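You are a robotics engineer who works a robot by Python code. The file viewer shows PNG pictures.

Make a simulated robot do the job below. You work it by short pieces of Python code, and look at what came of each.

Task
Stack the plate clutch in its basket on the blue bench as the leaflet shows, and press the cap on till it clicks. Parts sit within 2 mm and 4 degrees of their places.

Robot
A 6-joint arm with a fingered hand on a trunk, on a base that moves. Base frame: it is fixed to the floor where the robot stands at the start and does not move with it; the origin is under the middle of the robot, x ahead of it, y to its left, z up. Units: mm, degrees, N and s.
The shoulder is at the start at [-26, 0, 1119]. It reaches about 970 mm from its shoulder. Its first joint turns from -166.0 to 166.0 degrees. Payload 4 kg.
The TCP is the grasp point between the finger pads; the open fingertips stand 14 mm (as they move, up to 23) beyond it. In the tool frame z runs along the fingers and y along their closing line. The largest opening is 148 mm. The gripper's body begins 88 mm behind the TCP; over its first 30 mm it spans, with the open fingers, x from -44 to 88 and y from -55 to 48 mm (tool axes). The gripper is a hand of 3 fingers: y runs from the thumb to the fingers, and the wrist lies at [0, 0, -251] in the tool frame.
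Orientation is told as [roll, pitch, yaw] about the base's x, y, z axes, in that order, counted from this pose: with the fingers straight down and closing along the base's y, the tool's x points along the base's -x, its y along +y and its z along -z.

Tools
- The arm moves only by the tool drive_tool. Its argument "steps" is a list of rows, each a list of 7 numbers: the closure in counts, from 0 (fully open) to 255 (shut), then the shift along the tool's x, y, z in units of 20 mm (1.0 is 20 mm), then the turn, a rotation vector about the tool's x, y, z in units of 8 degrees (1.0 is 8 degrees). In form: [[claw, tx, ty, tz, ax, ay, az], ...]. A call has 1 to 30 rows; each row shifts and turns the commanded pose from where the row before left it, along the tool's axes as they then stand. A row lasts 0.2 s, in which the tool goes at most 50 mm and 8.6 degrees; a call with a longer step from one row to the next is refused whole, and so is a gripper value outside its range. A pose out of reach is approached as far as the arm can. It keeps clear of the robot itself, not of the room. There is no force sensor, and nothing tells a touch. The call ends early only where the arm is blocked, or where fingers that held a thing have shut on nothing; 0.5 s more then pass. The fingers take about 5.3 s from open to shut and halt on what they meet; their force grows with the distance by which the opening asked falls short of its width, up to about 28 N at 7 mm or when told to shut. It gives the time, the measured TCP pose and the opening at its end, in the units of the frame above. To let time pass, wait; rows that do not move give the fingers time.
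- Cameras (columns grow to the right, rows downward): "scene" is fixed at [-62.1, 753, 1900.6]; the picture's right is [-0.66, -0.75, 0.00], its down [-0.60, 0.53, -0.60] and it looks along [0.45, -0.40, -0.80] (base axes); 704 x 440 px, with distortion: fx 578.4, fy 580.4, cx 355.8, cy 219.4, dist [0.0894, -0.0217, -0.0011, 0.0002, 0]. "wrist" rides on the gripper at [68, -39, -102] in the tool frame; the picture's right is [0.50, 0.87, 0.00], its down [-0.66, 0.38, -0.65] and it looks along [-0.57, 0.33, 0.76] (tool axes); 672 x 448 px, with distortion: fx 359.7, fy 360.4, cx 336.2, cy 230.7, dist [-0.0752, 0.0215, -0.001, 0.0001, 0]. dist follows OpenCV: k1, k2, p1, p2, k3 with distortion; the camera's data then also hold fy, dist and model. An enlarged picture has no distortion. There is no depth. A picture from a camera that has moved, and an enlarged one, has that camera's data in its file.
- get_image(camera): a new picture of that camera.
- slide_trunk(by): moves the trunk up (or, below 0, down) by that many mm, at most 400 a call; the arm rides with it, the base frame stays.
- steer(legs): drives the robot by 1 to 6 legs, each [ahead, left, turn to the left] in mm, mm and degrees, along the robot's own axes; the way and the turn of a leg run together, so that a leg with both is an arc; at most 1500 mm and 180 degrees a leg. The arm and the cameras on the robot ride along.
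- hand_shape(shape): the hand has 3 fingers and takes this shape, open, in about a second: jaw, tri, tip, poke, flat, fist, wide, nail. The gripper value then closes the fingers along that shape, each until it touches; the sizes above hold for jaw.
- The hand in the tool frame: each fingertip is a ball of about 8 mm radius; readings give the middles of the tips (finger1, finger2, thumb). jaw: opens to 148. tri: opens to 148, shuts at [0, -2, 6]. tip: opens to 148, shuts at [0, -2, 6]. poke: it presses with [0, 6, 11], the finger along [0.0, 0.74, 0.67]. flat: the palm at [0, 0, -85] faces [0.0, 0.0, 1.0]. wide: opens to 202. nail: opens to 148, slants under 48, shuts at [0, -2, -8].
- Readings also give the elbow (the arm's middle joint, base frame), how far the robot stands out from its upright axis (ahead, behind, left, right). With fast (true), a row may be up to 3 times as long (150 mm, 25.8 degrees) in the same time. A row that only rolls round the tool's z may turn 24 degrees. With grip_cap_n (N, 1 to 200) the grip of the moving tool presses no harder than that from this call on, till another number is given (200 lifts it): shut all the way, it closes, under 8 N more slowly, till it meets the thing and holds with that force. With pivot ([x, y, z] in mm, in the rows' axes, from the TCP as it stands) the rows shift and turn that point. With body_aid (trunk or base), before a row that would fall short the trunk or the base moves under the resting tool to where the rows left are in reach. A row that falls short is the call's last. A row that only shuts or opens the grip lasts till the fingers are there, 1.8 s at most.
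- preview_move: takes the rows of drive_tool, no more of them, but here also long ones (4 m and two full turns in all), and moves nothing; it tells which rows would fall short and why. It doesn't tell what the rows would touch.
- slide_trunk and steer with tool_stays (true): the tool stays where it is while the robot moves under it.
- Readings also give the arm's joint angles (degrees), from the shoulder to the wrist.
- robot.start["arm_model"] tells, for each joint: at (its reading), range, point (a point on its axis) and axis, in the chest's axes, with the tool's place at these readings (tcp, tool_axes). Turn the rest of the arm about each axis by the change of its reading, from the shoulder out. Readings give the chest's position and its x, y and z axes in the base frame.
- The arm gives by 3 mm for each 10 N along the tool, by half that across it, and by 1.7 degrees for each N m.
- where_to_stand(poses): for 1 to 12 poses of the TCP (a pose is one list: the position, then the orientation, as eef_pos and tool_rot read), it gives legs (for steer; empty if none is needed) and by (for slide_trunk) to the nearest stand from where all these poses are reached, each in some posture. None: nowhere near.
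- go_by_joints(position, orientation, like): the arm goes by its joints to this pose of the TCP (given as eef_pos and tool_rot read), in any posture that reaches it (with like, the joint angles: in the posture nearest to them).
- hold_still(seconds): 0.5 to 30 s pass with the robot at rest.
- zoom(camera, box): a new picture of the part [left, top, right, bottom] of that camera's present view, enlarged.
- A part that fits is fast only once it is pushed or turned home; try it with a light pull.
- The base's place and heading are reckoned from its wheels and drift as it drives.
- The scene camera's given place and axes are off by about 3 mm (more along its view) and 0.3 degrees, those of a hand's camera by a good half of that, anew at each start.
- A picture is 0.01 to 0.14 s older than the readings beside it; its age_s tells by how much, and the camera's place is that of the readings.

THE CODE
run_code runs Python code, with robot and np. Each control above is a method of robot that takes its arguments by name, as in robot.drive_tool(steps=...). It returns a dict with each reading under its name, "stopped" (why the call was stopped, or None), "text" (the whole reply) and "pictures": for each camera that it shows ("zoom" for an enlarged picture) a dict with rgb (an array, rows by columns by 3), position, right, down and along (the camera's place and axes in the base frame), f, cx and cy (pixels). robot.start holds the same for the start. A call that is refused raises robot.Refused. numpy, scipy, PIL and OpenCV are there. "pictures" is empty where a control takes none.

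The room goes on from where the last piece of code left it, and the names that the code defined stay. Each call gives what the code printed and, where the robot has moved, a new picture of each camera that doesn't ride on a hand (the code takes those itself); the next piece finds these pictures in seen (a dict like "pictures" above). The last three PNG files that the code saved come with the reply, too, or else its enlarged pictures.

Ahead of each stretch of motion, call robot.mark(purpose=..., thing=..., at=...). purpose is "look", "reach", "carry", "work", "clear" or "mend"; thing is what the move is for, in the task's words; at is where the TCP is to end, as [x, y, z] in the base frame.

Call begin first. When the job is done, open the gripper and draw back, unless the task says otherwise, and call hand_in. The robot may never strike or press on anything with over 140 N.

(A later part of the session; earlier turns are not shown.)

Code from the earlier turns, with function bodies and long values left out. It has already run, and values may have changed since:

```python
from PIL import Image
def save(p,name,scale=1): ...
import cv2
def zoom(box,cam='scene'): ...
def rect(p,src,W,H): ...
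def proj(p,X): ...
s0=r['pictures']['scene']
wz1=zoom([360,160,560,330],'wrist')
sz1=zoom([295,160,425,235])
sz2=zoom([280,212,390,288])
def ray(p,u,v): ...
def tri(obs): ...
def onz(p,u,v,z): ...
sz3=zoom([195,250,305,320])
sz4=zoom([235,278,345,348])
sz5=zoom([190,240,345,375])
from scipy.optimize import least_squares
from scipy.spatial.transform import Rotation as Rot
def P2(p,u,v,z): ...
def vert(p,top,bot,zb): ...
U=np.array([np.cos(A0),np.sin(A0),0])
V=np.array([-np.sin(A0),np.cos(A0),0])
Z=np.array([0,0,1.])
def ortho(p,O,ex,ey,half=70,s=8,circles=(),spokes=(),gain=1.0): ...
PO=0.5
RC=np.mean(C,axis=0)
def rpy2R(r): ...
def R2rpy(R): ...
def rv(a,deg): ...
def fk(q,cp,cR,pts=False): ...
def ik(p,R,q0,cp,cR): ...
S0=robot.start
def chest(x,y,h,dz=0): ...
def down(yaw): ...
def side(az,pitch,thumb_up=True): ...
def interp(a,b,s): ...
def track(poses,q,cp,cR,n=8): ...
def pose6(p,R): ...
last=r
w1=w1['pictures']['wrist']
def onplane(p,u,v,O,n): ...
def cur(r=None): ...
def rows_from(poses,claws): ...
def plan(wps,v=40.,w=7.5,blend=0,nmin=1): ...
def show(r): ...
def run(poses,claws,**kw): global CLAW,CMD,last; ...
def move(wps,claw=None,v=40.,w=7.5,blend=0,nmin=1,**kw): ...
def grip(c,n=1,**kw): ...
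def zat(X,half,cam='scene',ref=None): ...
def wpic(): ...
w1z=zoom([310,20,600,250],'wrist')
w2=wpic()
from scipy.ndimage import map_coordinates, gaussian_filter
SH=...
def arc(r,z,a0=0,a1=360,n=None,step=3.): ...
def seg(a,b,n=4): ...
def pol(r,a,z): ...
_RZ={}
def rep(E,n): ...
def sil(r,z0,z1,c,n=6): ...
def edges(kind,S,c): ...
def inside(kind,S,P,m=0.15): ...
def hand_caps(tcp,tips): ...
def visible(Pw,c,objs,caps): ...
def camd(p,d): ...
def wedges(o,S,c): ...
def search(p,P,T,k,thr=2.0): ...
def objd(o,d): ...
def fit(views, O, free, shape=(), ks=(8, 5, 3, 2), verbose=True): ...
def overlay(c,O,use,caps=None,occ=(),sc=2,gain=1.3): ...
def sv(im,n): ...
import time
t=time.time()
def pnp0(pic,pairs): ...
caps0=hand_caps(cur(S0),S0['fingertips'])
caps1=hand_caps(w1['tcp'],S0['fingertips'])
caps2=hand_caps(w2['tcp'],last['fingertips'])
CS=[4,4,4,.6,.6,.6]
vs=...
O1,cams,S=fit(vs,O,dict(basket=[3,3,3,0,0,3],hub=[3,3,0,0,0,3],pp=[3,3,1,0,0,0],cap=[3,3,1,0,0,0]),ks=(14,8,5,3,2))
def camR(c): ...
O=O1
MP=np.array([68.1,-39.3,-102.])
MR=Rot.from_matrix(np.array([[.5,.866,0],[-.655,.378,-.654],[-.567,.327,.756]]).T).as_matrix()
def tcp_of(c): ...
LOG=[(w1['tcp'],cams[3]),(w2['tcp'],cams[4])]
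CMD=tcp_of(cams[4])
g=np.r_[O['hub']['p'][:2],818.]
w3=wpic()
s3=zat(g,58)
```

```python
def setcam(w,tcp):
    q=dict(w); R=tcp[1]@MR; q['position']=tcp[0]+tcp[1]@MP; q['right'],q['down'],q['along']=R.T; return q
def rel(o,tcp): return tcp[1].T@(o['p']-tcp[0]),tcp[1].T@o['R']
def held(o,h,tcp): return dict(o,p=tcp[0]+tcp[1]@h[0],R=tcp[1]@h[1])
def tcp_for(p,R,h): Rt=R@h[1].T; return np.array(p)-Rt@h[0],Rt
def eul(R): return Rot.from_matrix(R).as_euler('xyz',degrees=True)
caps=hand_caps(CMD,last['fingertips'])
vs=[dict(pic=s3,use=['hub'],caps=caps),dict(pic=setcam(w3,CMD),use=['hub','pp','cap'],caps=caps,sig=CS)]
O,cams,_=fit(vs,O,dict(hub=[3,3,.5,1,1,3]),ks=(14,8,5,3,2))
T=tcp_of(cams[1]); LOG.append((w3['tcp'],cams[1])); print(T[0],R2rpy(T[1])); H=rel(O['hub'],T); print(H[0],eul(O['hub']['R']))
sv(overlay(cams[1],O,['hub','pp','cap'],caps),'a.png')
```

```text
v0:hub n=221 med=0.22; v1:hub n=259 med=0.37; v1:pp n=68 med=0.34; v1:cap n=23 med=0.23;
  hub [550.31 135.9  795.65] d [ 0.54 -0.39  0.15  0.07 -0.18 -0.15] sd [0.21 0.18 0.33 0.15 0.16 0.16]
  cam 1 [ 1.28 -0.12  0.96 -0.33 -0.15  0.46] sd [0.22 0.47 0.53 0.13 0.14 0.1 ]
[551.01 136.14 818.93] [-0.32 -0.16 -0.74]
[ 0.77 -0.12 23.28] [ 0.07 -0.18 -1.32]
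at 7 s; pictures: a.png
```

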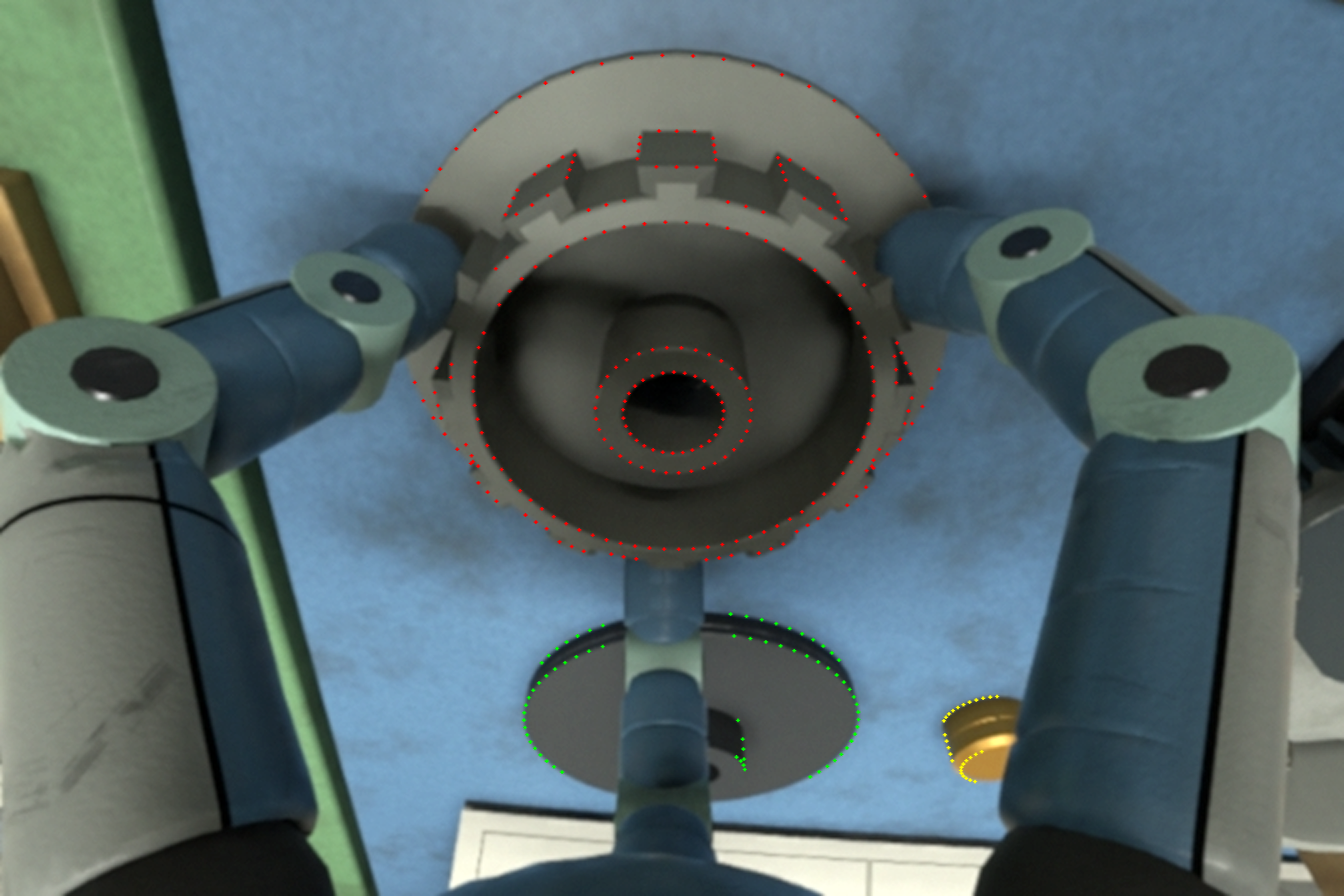

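```python
CMD=T; B=O['basket']['p'].copy(); BY=eul(O['basket']['R'])[2]; print(B,BY)
p0=O['hub']['p']; Rh=rv(Z,BY-30)
robot.mark(purpose='carry',thing='hub',at=[509,319,856])
def xy(p,z): return np.r_[p[:2],z]
move([tcp_for(xy(p0,875),O['hub']['R'],H),tcp_for(xy(p0*.3+B*.7,905),rv(Z,14),H),tcp_for(xy(B,883),Rh,H)],blend=1.0)
def look_held(name,H,others=('basket',),wothers=('basket',),occ=(),osig=[3,3,3,2,2,2],ks=(12,8,5,3,2),half=58):
    global O,T,cams,caps,ws,ss
    ws=wpic(); O[name]=held(O[name],H,CMD); ss=zat((O[name]['p']+B+20*Z)/2,half)
    caps=hand_caps(CMD,last['fingertips'])
    vs=[dict(pic=ss,use=[name]+list(others),occ=occ,caps=caps),dict(pic=setcam(ws,CMD),use=[name]+list(wothers),occ=occ,caps=caps,sig=CS)]
    O,cams,_=fit(vs,O,{name:osig},ks=ks)
    T=tcp_of(cams[1]); H2=rel(O[name],T)
    print('tcp',T[0],R2rpy(T[1]),'in hand',H2[0],'part-B',O[name]['p']-B,'eul',eul(O[name]['R']))
    sv(overlay(cams[0],O,[name]+list(others),caps,occ),'a.png'); sv(overlay(cams[1],O,[name]+list(wothers),caps,occ),'b.png')
    return H2
H=look_held('hub',H,wothers=('basket','cap'))
```

```text
[508.79 318.93 824.49] 48.790625143835506
t 9.1 pos [506.8 319.5 911.1] rot [-0.4, -0.3, 19.4] err [-2.63  0.04  4.82] [ 0.1  -0.31  0.02] open 77.6 tips [[42.9, 24.7, 6.1], [-41.1, 22.7, 6.1], [0.2, -45.5, 6.3]] q [-22.1, 21.1, 0.0, 118.5, -6.2, 33.0, -82.2] stopped None
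v0:hub n=212 med=0.26; v0:basket n=172 med=0.29; v1:hub n=258 med=0.29; v1:basket n=70 med=0.23; v1:cap n=17 med=0.35;
  hub [507.27 319.07 884.46] d [-1.52  0.14  1.46  0.01 -0.29 -0.54] sd [0.12 0.09 0.21 0.14 0.13 0.15]
  cam 1 [-2.28 -0.01  1.23  0.09 -0.24 -0.19] sd [0.31 0.32 0.27 0.12 0.09 0.13]
tcp [507.77 319.44 907.81] [-0.38 -0.23 19.19] in hand [ 0.69 -0.02 23.36] part-B [-1.52  0.14 59.97] eul [-0.08 -0.28 18.25]
at 9 s; pictures: scene, a.png, b.png
```

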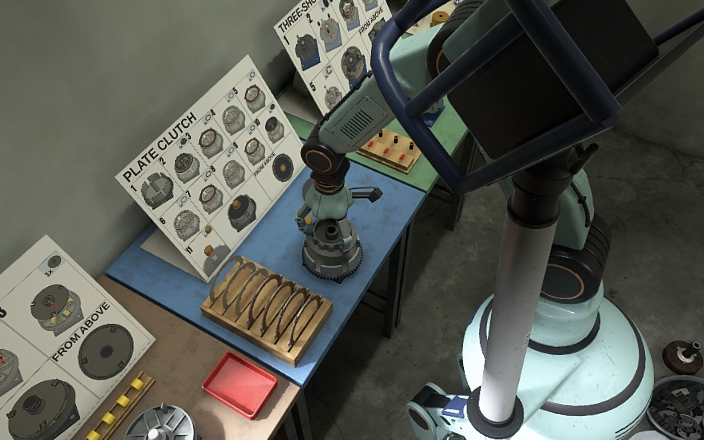

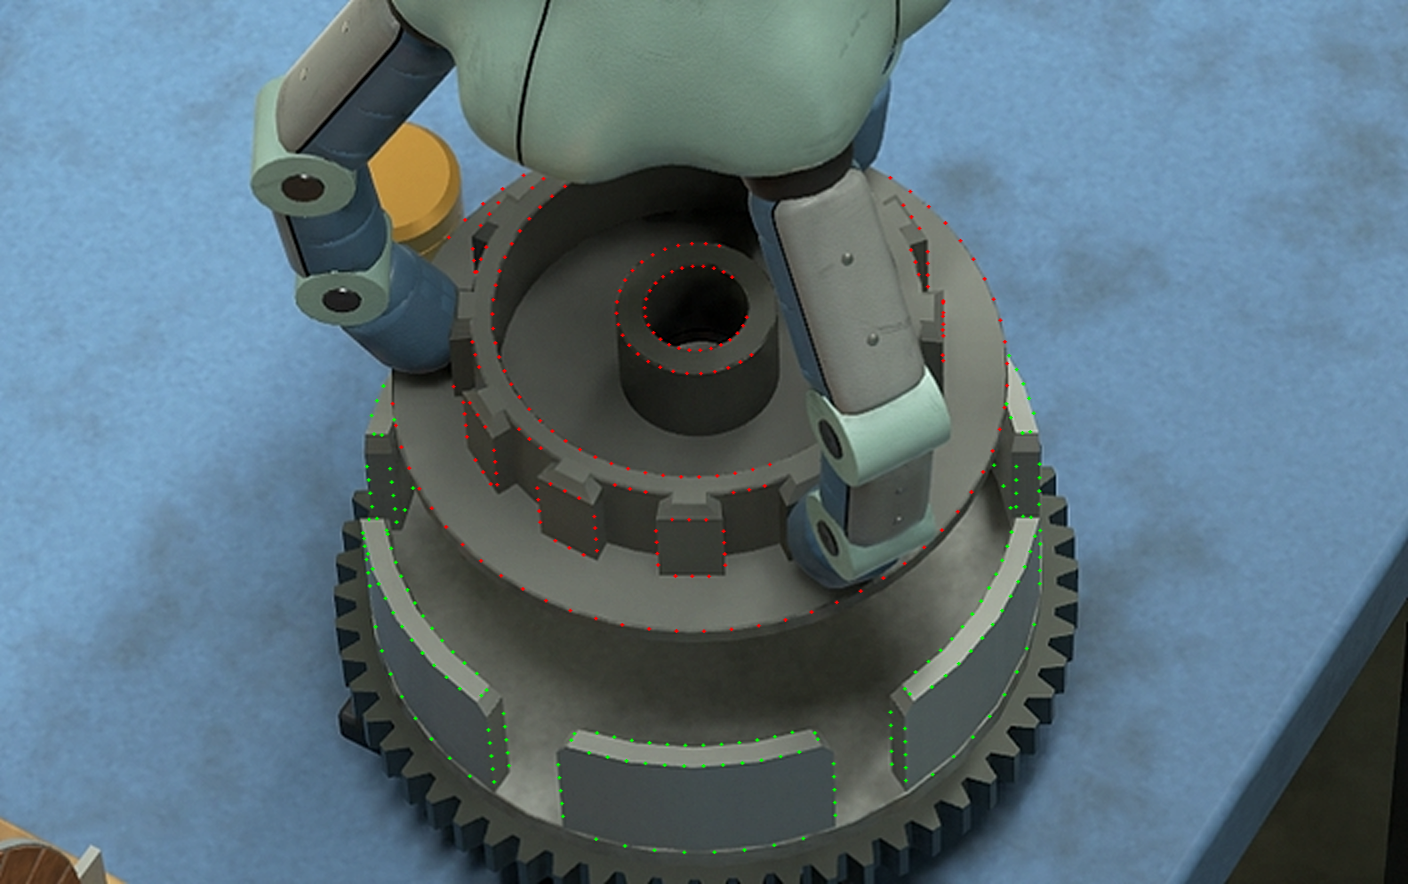

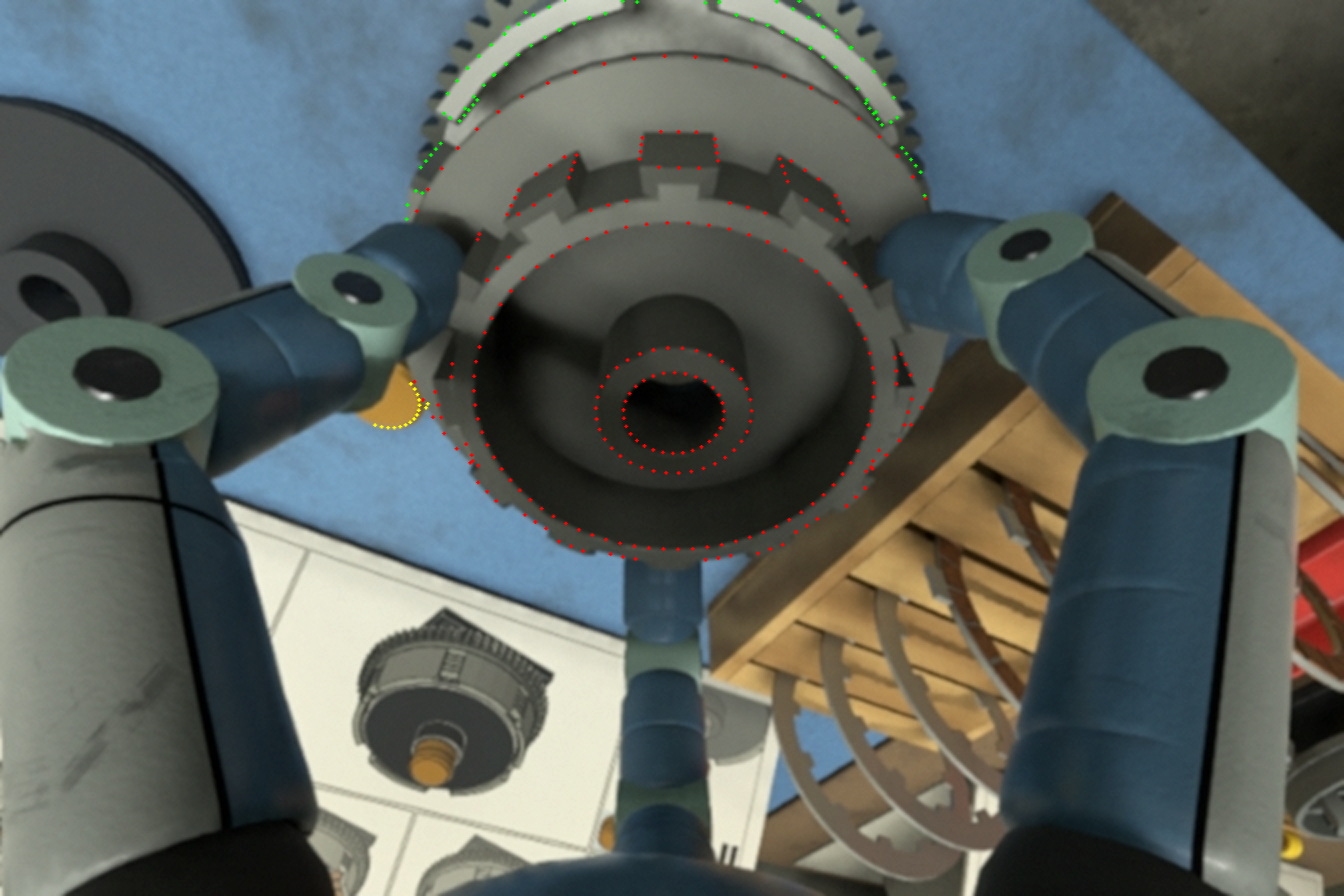

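```python
LOG.append((ws['tcp'],cams[1])); CMD=T
move([tcp_for(B+55*Z,Rh,H),tcp_for(B+46*Z,Rh,H)],v=6)
move([tcp_for(B+17*Z,Rh,H)],v=10)
H2=look_held('hub',H,wothers=('basket',))
```

```text
t 10.5 pos [508.3 318.5 894.9] rot [0.0, 0.1, 20.0] err [-1.11 -0.81  1.06] [0.26 0.15 0.28] open 77.6 tips [[42.9, 24.7, 6.1], [-41.1, 22.7, 6.1], [0.2, -45.5, 6.3]] q [-21.5, 23.2, 0.0, 118.2, -5.4, 31.4, -83.8] stopped None
t 11.8 pos [507.9 319.3 866.7] rot [0.0, 0.1, 20.0] err [-1.51 -0.01  1.86] [0.26 0.15 0.28] open 77.6 tips [[42.9, 24.7, 6.1], [-41.1, 22.7, 6.1], [0.2, -45.5, 6.3]] q [-21.4, 27.0, 0.0, 118.5, -6.2, 27.3, -83.0] stopped None
v0:hub n=175 med=0.25; v0:basket n=218 med=0.24; v1:hub n=240 med=0.33; v1:basket n=201 med=0.22;
  hub [508.35 318.94 839.87] d [-0.44  0.   -1.62  0.56  0.12  0.07] sd [0.07 0.06 0.11 0.14 0.14 0.15]
  cam 1 [-0.03 -1.1  -2.16  0.49  0.17 -0.04] sd [0.25 0.25 0.25 0.12 0.11 0.09]
tcp [509.12 319.04 863.04] [ 0.21  0.04 19.69] in hand [ 0.75  0.07 23.18] part-B [-0.44  0.   15.38] eul [ 0.57 -0.07 18.86]
at 12 s; pictures: scene, a.png, b.png
```

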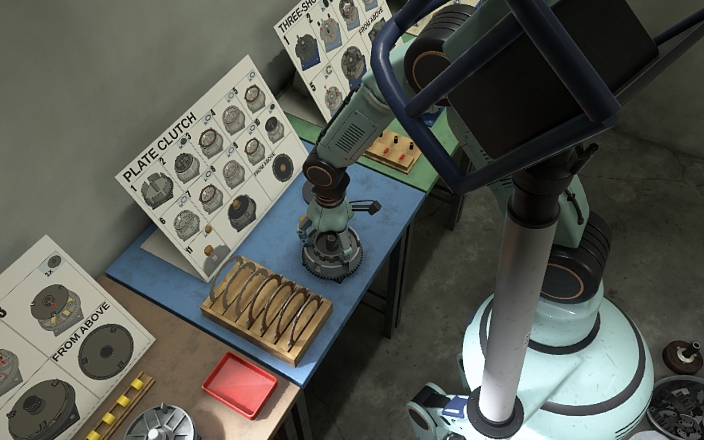

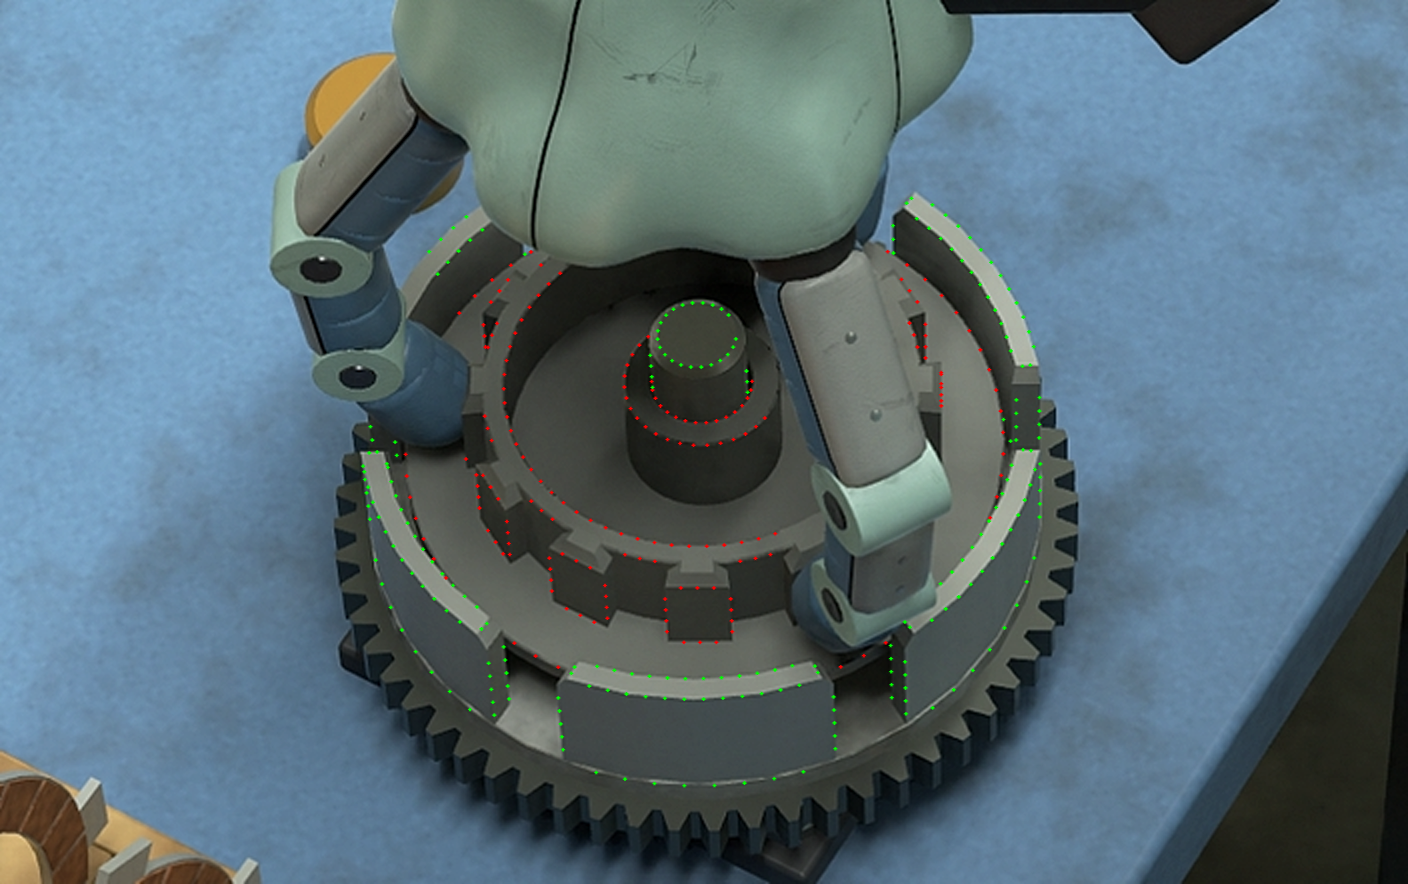

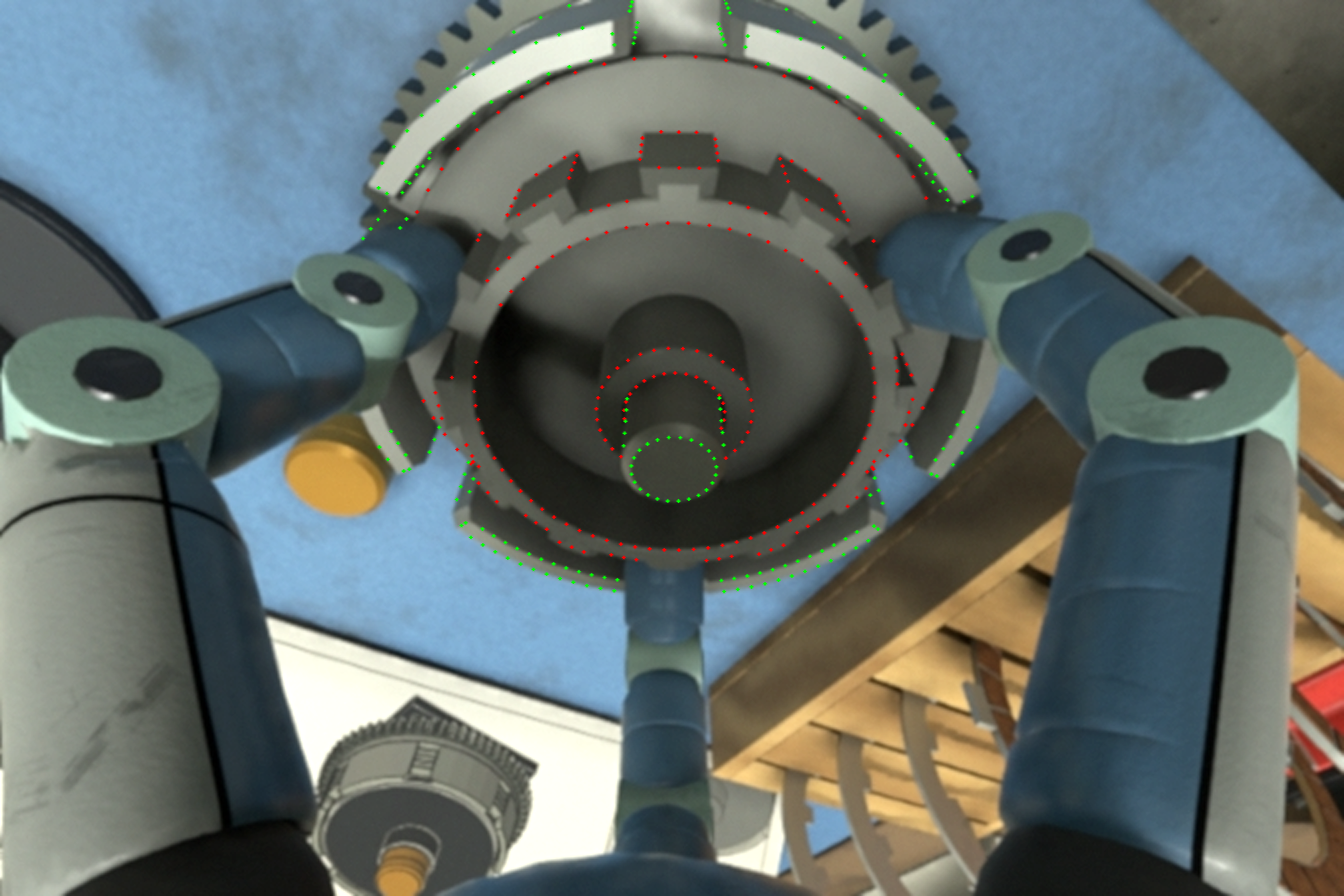

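```python
LOG.append((ws['tcp'],cams[1])); CMD=T; wcam=cams[1]; wcaps=caps
O['rack']=dict(kind='rack',p=xy(RC,835.99),R=rv(Z,18.9))
def ringR(a): return np.c_[-V,Z,-U]@rv(Z,a)
RN=['F1','F2','F3','F4','S1','S2','S3']
for i,n in enumerate(RN):
    O[n]=dict(kind=n[0],p=xy(RC,861 if n[0]=='F' else 860)+U*(32*i-96)+V*.6,R=ringR(0 if n[0]=='F' else -7))
vs=[dict(pic=sz3,use=RN[2:]+['rack']),dict(pic=sz4,use=RN[:5]+['rack']),dict(pic=sz5,use=RN+['rack']),dict(pic=wcam,use=['rack'],occ=RN+['basket'],caps=wcaps)]
O,cams,_=fit(vs,O,{**{n:[1,1,2,2,2,1] for n in RN},'rack':[3,3,3,0,0,1]},ks=(6,4))
O,cams,S=fit(vs,O,{**{n:[1,1,1,2,2,1] for n in RN},'rack':[3,3,3,0,0,1]},shape='fi fo ft fT fw si so st sT sw sw2'.split(),ks=(3,2))
for n in RN: print(n,(O[n]['p']-O['rack']['p'])@np.c_[U,V,Z],eul(ringR(0).T@O[n]['R']))
SH.update(S)
sv(overlay(cams[0],O,RN+['rack']),'a.png');sv(overlay(cams[1],O,RN+['rack']),'b.png');sv(overlay(cams[3],O,RN+['rack'],wcaps),'c.png')
```

```text
v0:F3 n=178 med=0.67; v0:F4 n=196 med=0.74; v0:S1 n=198 med=0.65; v0:S2 n=203 med=0.73; v0:S3 n=206 med=0.64; v0:rack n=68 med=0.69; v1:F1 n=216 med=0.88; v1:F2 n=214 med=0.94; v1:F3 n=224 med=0.87; v1:F4 n=173 med=0.89; v1:S1 n=118 med=0.66; v1:rack n=69 med=0.40; v2:F1 n=216 med=0.44; v2:F2 n=214 med=0.42; v2:F3 n=225 med=0.39; v2:F4 n=223 med=0.44; v2:S1 n=201 med=0.47; v2:S2 n=203 med=0.43; v2:S3 n=209 med=0.39; v2:rack n=151 med=0.40; v3:rack n=61 med=0.81;
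  F1 [398.51 479.96 864.45] d [-2.04  0.89  3.45 -0.15  0.11 -0.14] sd [0.4  0.25 0.9  0.12 0.09 0.06]
  F2 [429.51 489.87 863.48] d [-1.31  0.43  2.48 -0.23 -0.16 -0.21] sd [0.45 0.26 0.93 0.12 0.1  0.06]
  F3 [460.03 500.16 863.47] d [-1.06  0.35  2.47 -0.32 -0.22 -0.23] sd [0.46 0.24 0.89 0.1  0.08 0.05]
  F4 [488.66 511.43 866.66] d [-2.71  1.26  5.66 -0.02 -0.2  -0.2 ] sd [0.43 0.2  0.8  0.09 0.08 0.05]
  S1 [520.23 521.   861.11] d [-1.42  0.46  1.11  0.31  0.2  -0.14] sd [0.42 0.17 0.76 0.13 0.11 0.06]
  S2 [550.71 531.32 861.12] d [-1.21  0.42  1.12  0.6   0.15 -0.17] sd [0.51 0.2  0.85 0.16 0.13 0.08]
  S3 [580.96 541.71 861.43] d [-1.23  0.44  1.43  0.27  0.16 -0.13] sd [0.51 0.18 0.82 0.15 0.12 0.08]
  rack [491.25 509.56 835.17] d [-0.31 -0.04 -0.82  0.    0.   -0.18] sd [0.08 0.05 0.12 0.   0.   0.03]
v0:F3 n=110 med=0.31; v0:F4 n=116 med=0.35; v0:S1 n=188 med=0.09; v0:S2 n=190 med=0.10; v0:S3 n=195 med=0.09; v0:rack n=49 med=0.49; v1:F1 n=145 med=0.29; v1:F2 n=145 med=0.27; v1:F3 n=143 med=0.31; v1:F4 n=99 med=0.38; v1:S1 n=114 med=0.07; v1:rack n=70 med=0.32; v2:F1 n=145 med=0.22; v2:F2 n=145 med=0.18; v2:F3 n=142 med=0.19; v2:F4 n=140 med=0.18; v2:S1 n=193 med=0.18; v2:S2 n=196 med=0.17; v2:S3 n=198 med=0.15; v2:rack n=149 med=0.28; v3:rack n=59 med=0.65;
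  F1 [398.23 479.68 864.19] d [-0.28 -0.28 -0.27  0.13 -0.33  0.1 ] sd [0.36 0.22 0.78 0.16 0.1  0.07]
  F2 [429.11 489.74 863.34] d [-0.4  -0.13 -0.14  0.14 -0.07  0.07] sd [0.38 0.21 0.77 0.14 0.1  0.07]
  F3 [459.57 500.04 863.3 ] d [-0.46 -0.12 -0.17  0.22 -0.07  0.05] sd [0.39 0.2  0.76 0.12 0.09 0.07]
  F4 [488.12 511.29 866.58] d [-0.54 -0.14 -0.08  0.08 -0.03  0.08] sd [0.43 0.2  0.77 0.14 0.11 0.07]
  S1 [520.1  520.95 861.13] d [-0.13 -0.05  0.02  0.31 -0.08  0.09] sd [0.4  0.17 0.72 0.12 0.09 0.06]
  S2 [550.55 531.26 861.07] d [-0.16 -0.06 -0.05 -0.01 -0.05  0.12] sd [0.43 0.17 0.72 0.15 0.11 0.07]
  S3 [580.84 541.62 861.28] d [-0.12 -0.09 -0.15  0.35 -0.05  0.09] sd [0.45 0.16 0.71 0.14 0.12 0.07]
  rack [491.27 509.44 834.96] d [ 0.01 -0.12 -0.21  0.    0.    0.01] sd [0.08 0.05 0.13 0.   0.   0.04]
{'fi': np.float64(44.4), 'fo': np.float64(54.79), 'ft': np.float64(2.6), 'fT': np.float64(61.27), 'fw': np.float64(6.6), 'si': np.float64(44.16), 'so': np.float64(54.14), 'st': np.float64(1.68), 'sT': np.float64(40.2), 'sw': np.float64(2.88), 'sw2': np.float64(3.85)}
F1 [-97.66   1.98  29.22] [ 0.21 -0.04  0.09]
F2 [-65.19   1.49  28.38] [ 0.19 -0.15  0.16]
F3 [-33.03   1.37  28.34] [ 0.24 -0.19  0.19]
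F4 [-2.38  2.77 31.62] [ 0.24 -0.12  0.01]
S1 [31.    1.55 26.17] [ 0.1  -0.04 -7.62]
S2 [63.15  1.44 26.11] [ 0.11 -0.04 -7.59]
S3 [95.17  1.43 26.32] [ 0.1  -0.03 -7.62]
at 12 s; pictures: a.png, b.png, c.png
```

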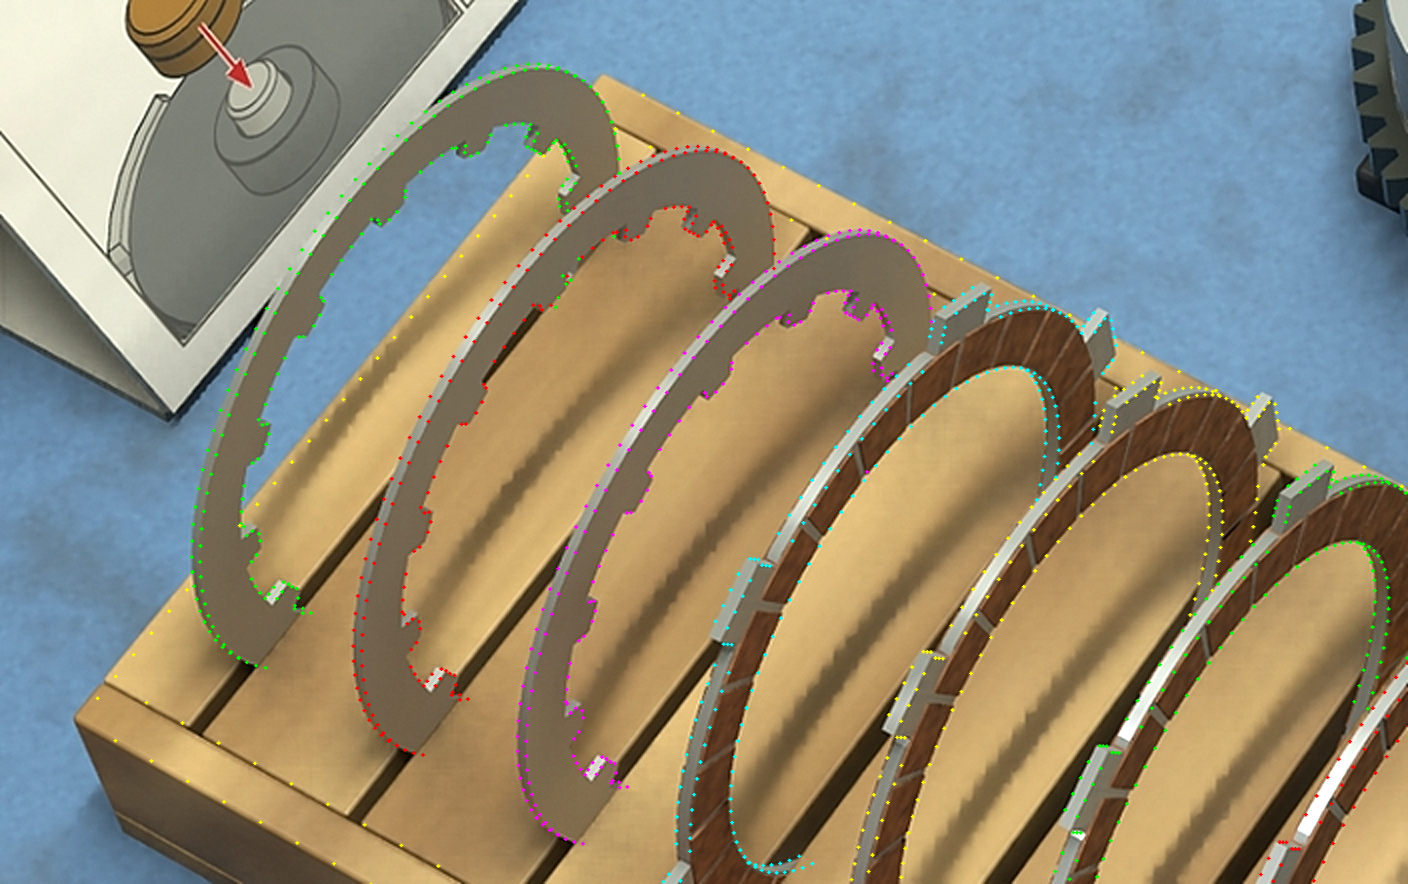

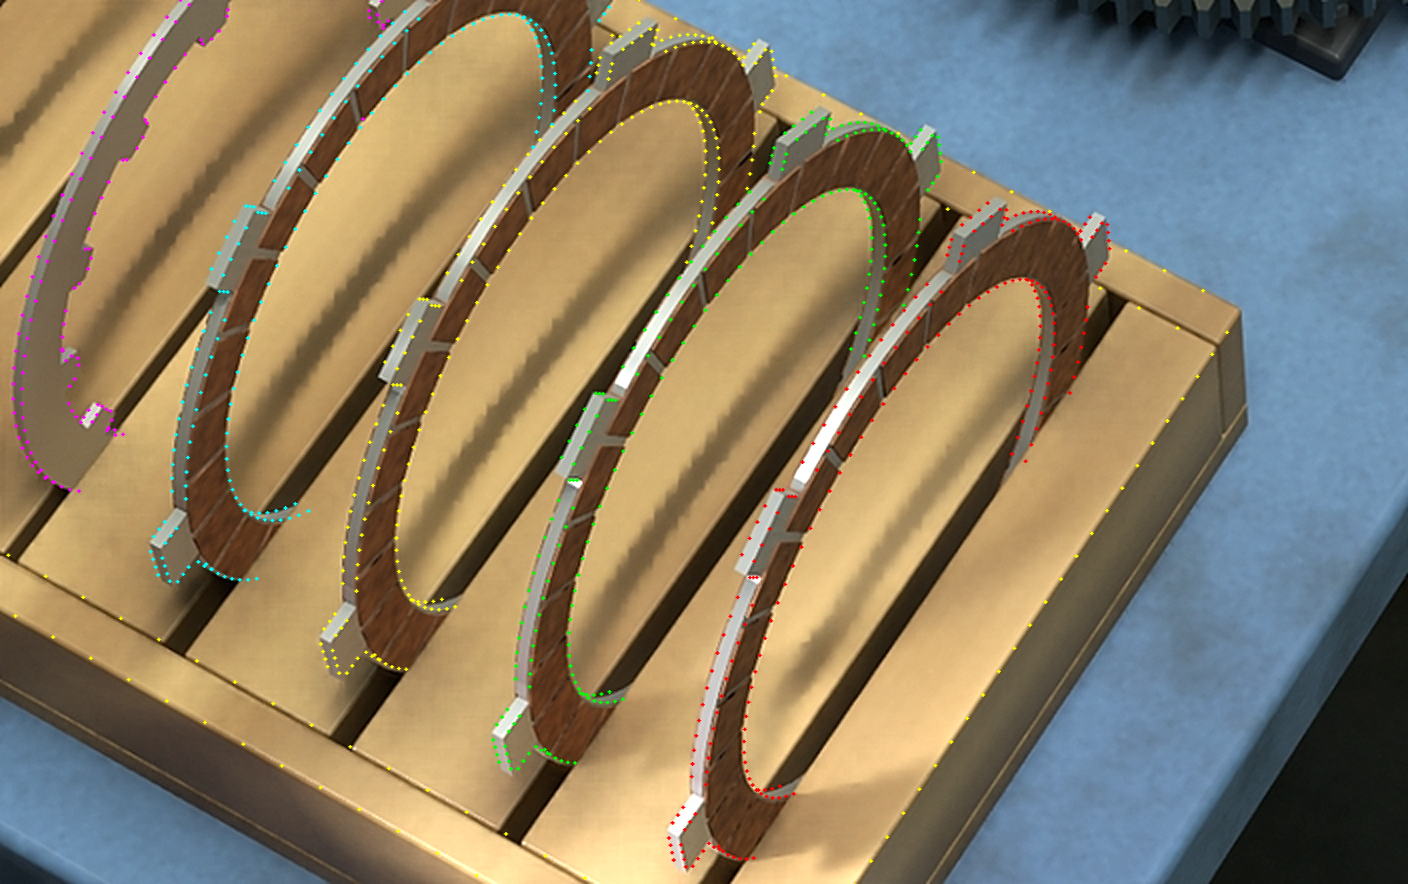

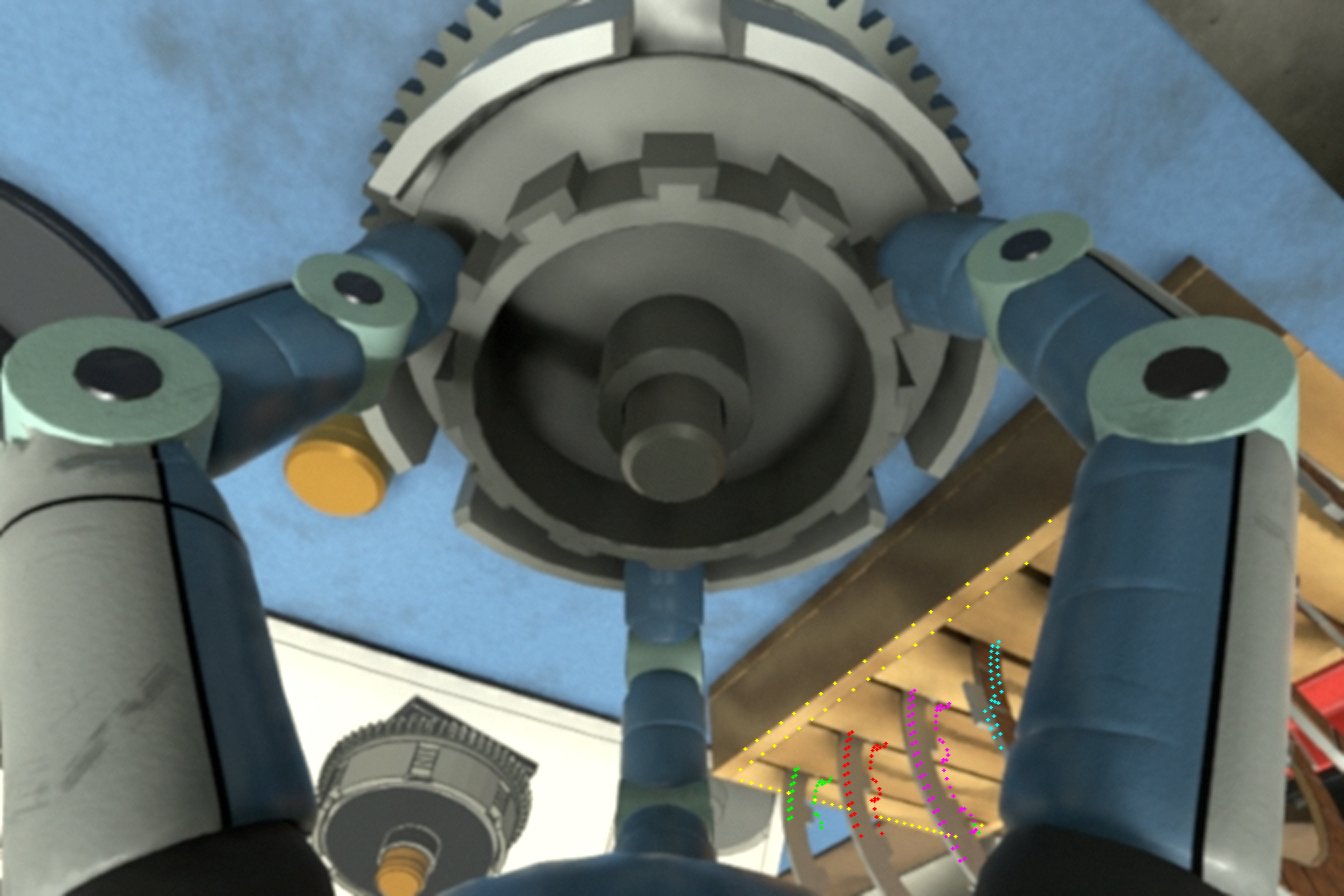

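```python
robot.mark(purpose='clear',thing='hub',at=[509,319,930])
grip(95)
for i,n in enumerate(RN):
    o=O[n]; d=o['p']-s0['position']; zt=858.5 if n[0]=='F' else 857.5; o['p']=s0['position']+d*(zt-s0['position'][2])/d[2]
YP=18.75-90; RP=down(YP)
def pick_pose(n,dz=0,ang=0.,rp=48.5,yo=3.8):
    o=O[n]; R=rv(U,ang)@RP
    return o['p']-R[:,2]*(rp+6)+R[:,1]*yo+dz*Z,R
pp_=pick_pose('F1',32)
robot.mark(purpose='reach',thing='friction plate',at=[float(x) for x in pick_pose('F1')[0].round()])
poses=plan([(CMD[0]+45*Z,CMD[1]),(xy(CMD[0]*.8+pp_[0]*.2,965),down(0)),(xy(pp_[0],965),RP),pp_],w=8.3,blend=1.0)
run(poses,[95 if p[0][2]<893 else 215 for p in poses[1:]])
def look_rack(names,ks=(10,6,4,2)):
    global O,T,cams,caps,ws,ss
    ws=wpic(); caps=hand_caps(CMD,last['fingertips']); ss=zat(O[names[0]]['p']+25*Z,58)
    vs=[dict(pic=ss,use=names+['rack'],caps=caps),dict(pic=setcam(ws,CMD),use=names+['rack'],caps=caps,sig=CS)]
    O,cams,_=fit(vs,O,{**{n:[1.5,1.5,2,1,1,.5] for n in names},'rack':[.5,.5,1,0,0,0]},ks=ks)
    T=tcp_of(cams[1]); print('tcp',T[0],R2rpy(T[1]),'ring in tool',rel(O[names[0]],T)[0])
    sv(overlay(cams[0],O,names+['rack'],caps),'a.png'); sv(overlay(cams[1],O,names+['rack'],caps),'b.png')
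look_rack(['F1','F2','F3','F4','S1'])
sb=zat(B+10*Z,55); O['hub']=dict(O['hub'],p=B.copy(),R=Rh)
O,c_,_=fit([dict(pic=sb,use=['hub','basket'])],O,dict(hub=[.4,.4,3,0,0,3]),ks=(6,3,2)); sv(overlay(sb,O,['hub','basket']),'c.png'); print(O['hub']['p']-B,eul(O['hub']['R']))
```

```text
t 12.8 pos [506.7 318.6 867. ] rot [0.0, 0.1, 20.0] err [-2.42 -0.44  3.96] [-0.22 -0.02  0.31] open 93.3 tips [[47.4, 27.3, 6.3], [-46.9, 26.9, 6.1], [0.4, -54.8, 5.8]] q [-21.4, 26.9, 0.0, 118.5, -6.1, 27.4, -83.1] stopped None
t 16.3 pos [401.4 478.6 947.6] rot [0.0, -0.2, -70.9] err [-2.95 -0.8   2.6 ] [-0.19 -0.06  0.35] open 23.4 tips [[16.7, 9.9, 5.4], [-17.0, 9.1, 6.2], [-0.3, -19.8, 6.0]] q [-48.2, 19.2, 0.0, 116.6, -9.7, 39.4, 36.5] stopped None
v0:F1 n=81 med=0.31; v0:F2 n=78 med=0.52; v0:F3 n=78 med=0.38; v0:F4 n=119 med=0.39; v0:S1 n=19 med=0.14; v0:rack n=50 med=0.08; v1:F1 n=108 med=0.34; v1:F2 n=139 med=0.48; v1:F3 n=139 med=0.49; v1:F4 n=111 med=0.53; v1:S1 n=44 med=0.24; v1:rack n=83 med=0.30;
  F1 [400.63 478.96 858.41] d [-0.12  0.78 -0.09  0.5   0.32  0.29] sd [0.34 0.18 0.81 0.32 0.2  0.12]
  F2 [430.16 489.36 860.13] d [-1.24  0.85  1.63  0.58  0.43  0.1 ] sd [0.3  0.16 0.7  0.29 0.22 0.09]
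  F3 [461.51 499.48 858.58] d [-0.48  0.61  0.08  0.14  0.52  0.03] sd [0.31 0.15 0.6  0.27 0.27 0.15]
  F4 [491.96 509.93 858.75] d [-0.46  0.54  0.25  0.31  0.51  0.  ] sd [0.35 0.15 0.61 0.17 0.21 0.17]
  S1 [522.21 520.19 856.16] d [ 0.08  0.05 -1.34 -0.07  0.71 -0.08] sd [0.43 0.17 0.66 0.34 0.33 0.33]
  rack [491.19 509.69 834.95] d [-0.08  0.25 -0.01  0.    0.    0.  ] sd [0.22 0.13 0.55 0.   0.   0.  ]
  cam 1 [ 0.92 -0.18 -0.66  0.03 -0.02  0.14] sd [0.46 0.59 0.55 0.17 0.12 0.06]
tcp [405.42 479.42 944.33] [  0.02   0.02 -71.11] ring in tool [ 1.08 -4.72 85.92]
v0:hub n=266 med=0.27; v0:basket n=249 med=0.28;
  hub [508.83 319.21 826.67] d [0.04 0.28 2.18 0.   0.   0.71] sd [0.26 0.21 0.49 0.   0.   0.16]
[0.04 0.28 2.18] [ 0.   0.  19.5]
at 16 s; pictures: scene, a.png, b.png, c.png
```

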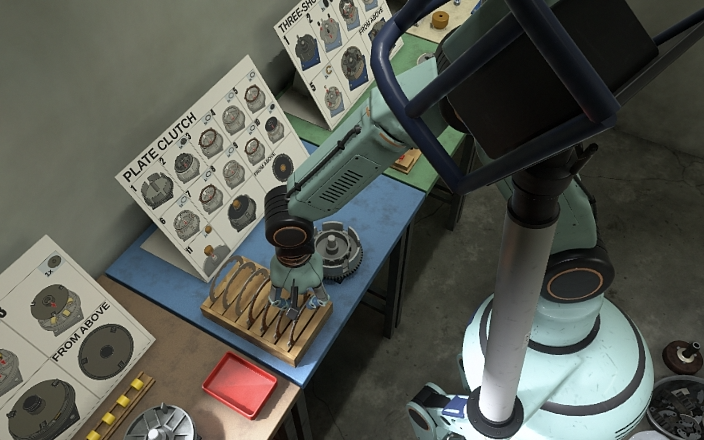

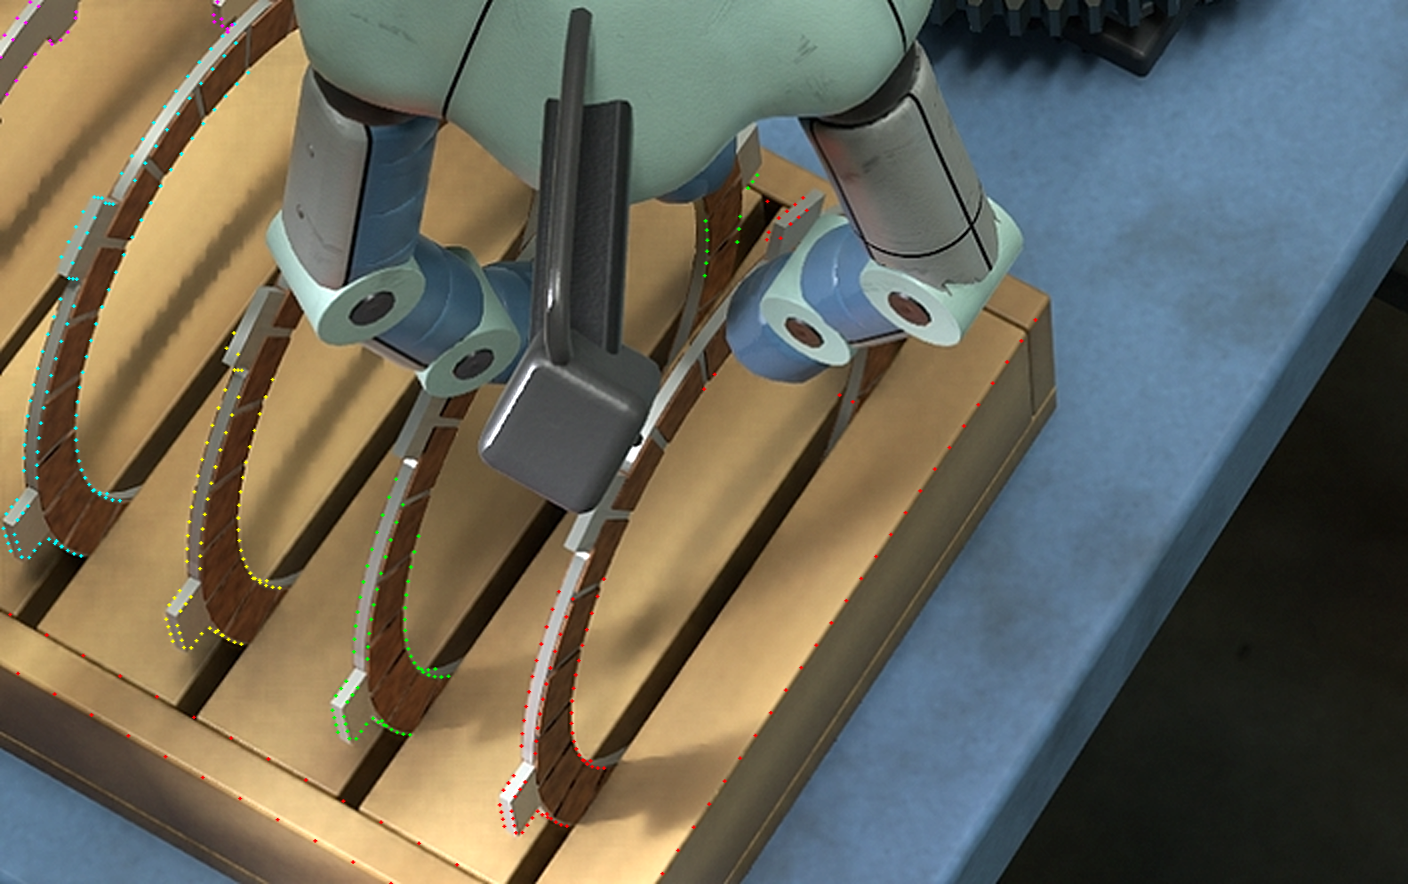

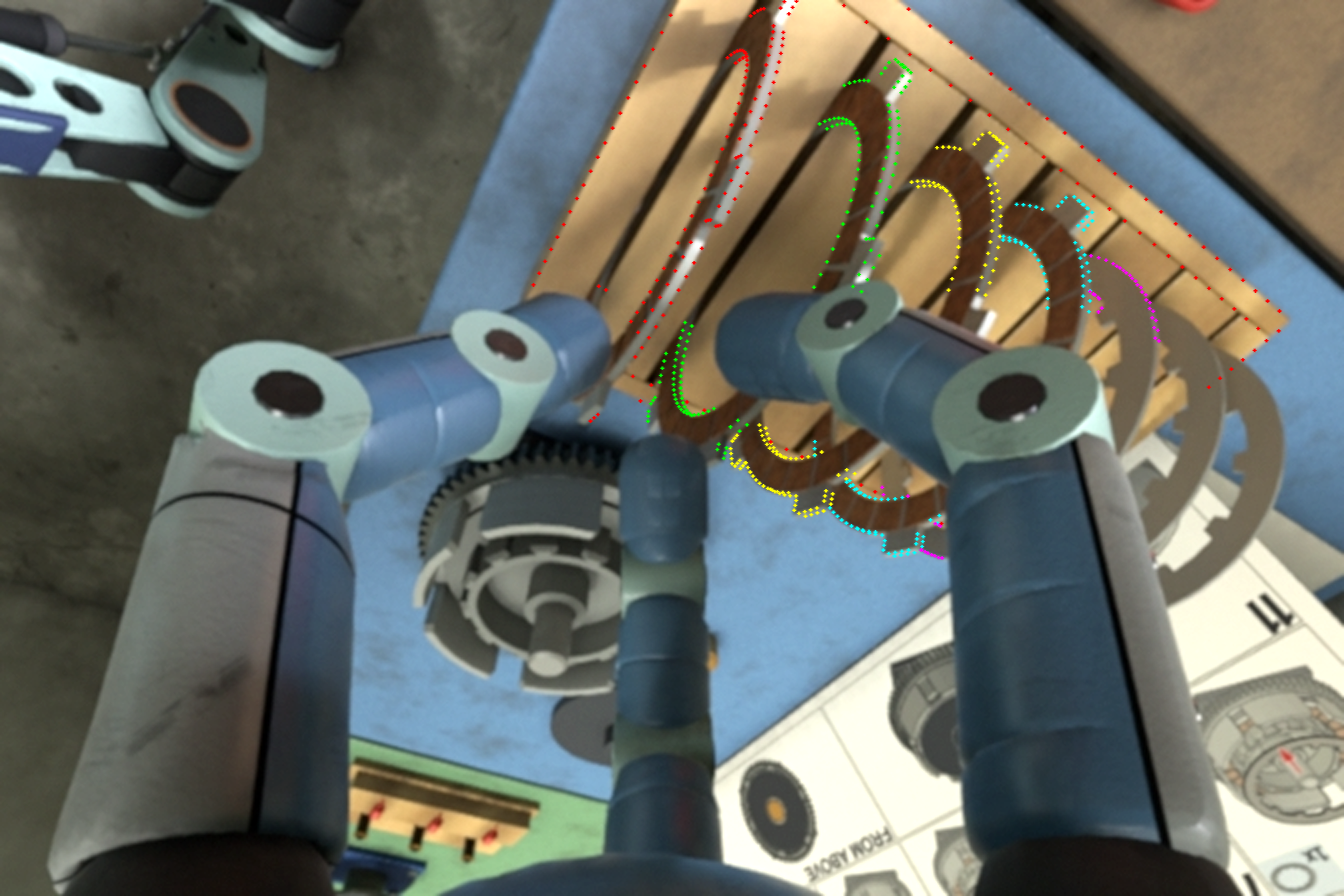

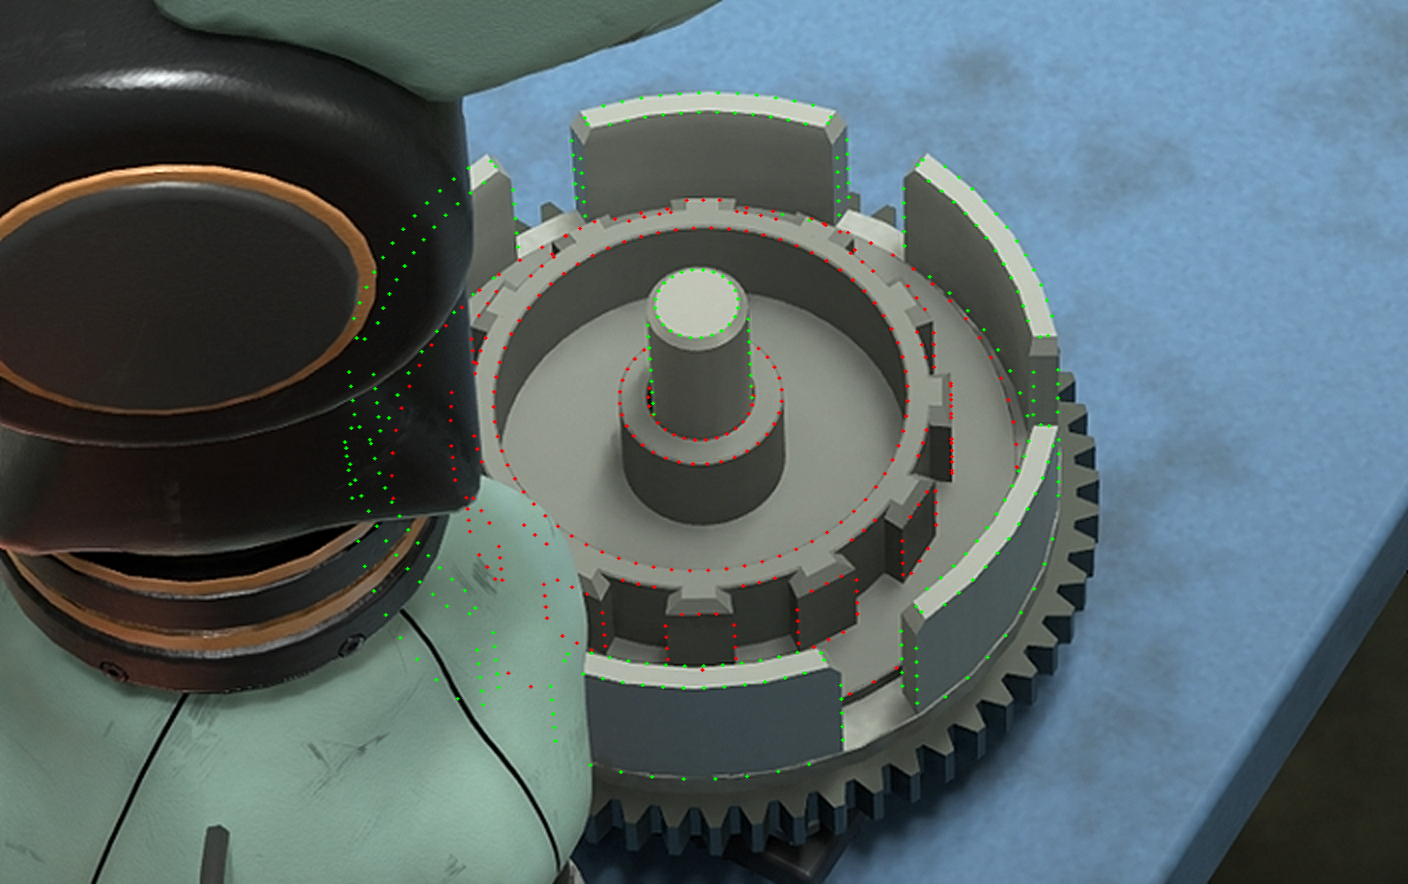

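```python
LOG.append((ws['tcp'],cams[1])); CMD=T; Trk=T; wrk=cams[1]
wb=zat(B+15*Z,95,'wrist',wrk); save(wb,'a.png',2)
O2,c_,_=fit([dict(pic=sb,use=['hub','basket'],caps=caps),dict(pic=setcam(wb,T),use=['hub','basket'],caps=caps,sig=CS)],O,dict(hub=[1,1,3,1,1,3]),ks=(8,5,3,2)); print(O2['hub']['p']-B,eul(O2['hub']['R']))
sv(overlay(c_[1],O2,['hub','basket'],caps),'b.png')
sv(np.array(Image.fromarray(sb['rgb'][290:410,360:540]).resize((1440,960),Image.LANCZOS)),'c.png')
```

```text
v0:hub n=199 med=0.19; v0:basket n=207 med=0.26; v1:hub n=150 med=0.58; v1:basket n=190 med=0.24;
  hub [509.26 318.94 826.03] d [ 0.42 -0.27 -0.63 -0.08 -0.24  0.08] sd [0.09 0.1  0.15 0.12 0.12 0.15]
  cam 1 [-0.57  0.33  0.42 -0.15 -0.12  0.02] sd [0.37 0.29 0.43 0.07 0.07 0.06]
[0.46 0.01 1.55] [-0.15 -0.2  19.58]
at 16 s; pictures: a.png, b.png, c.png
```

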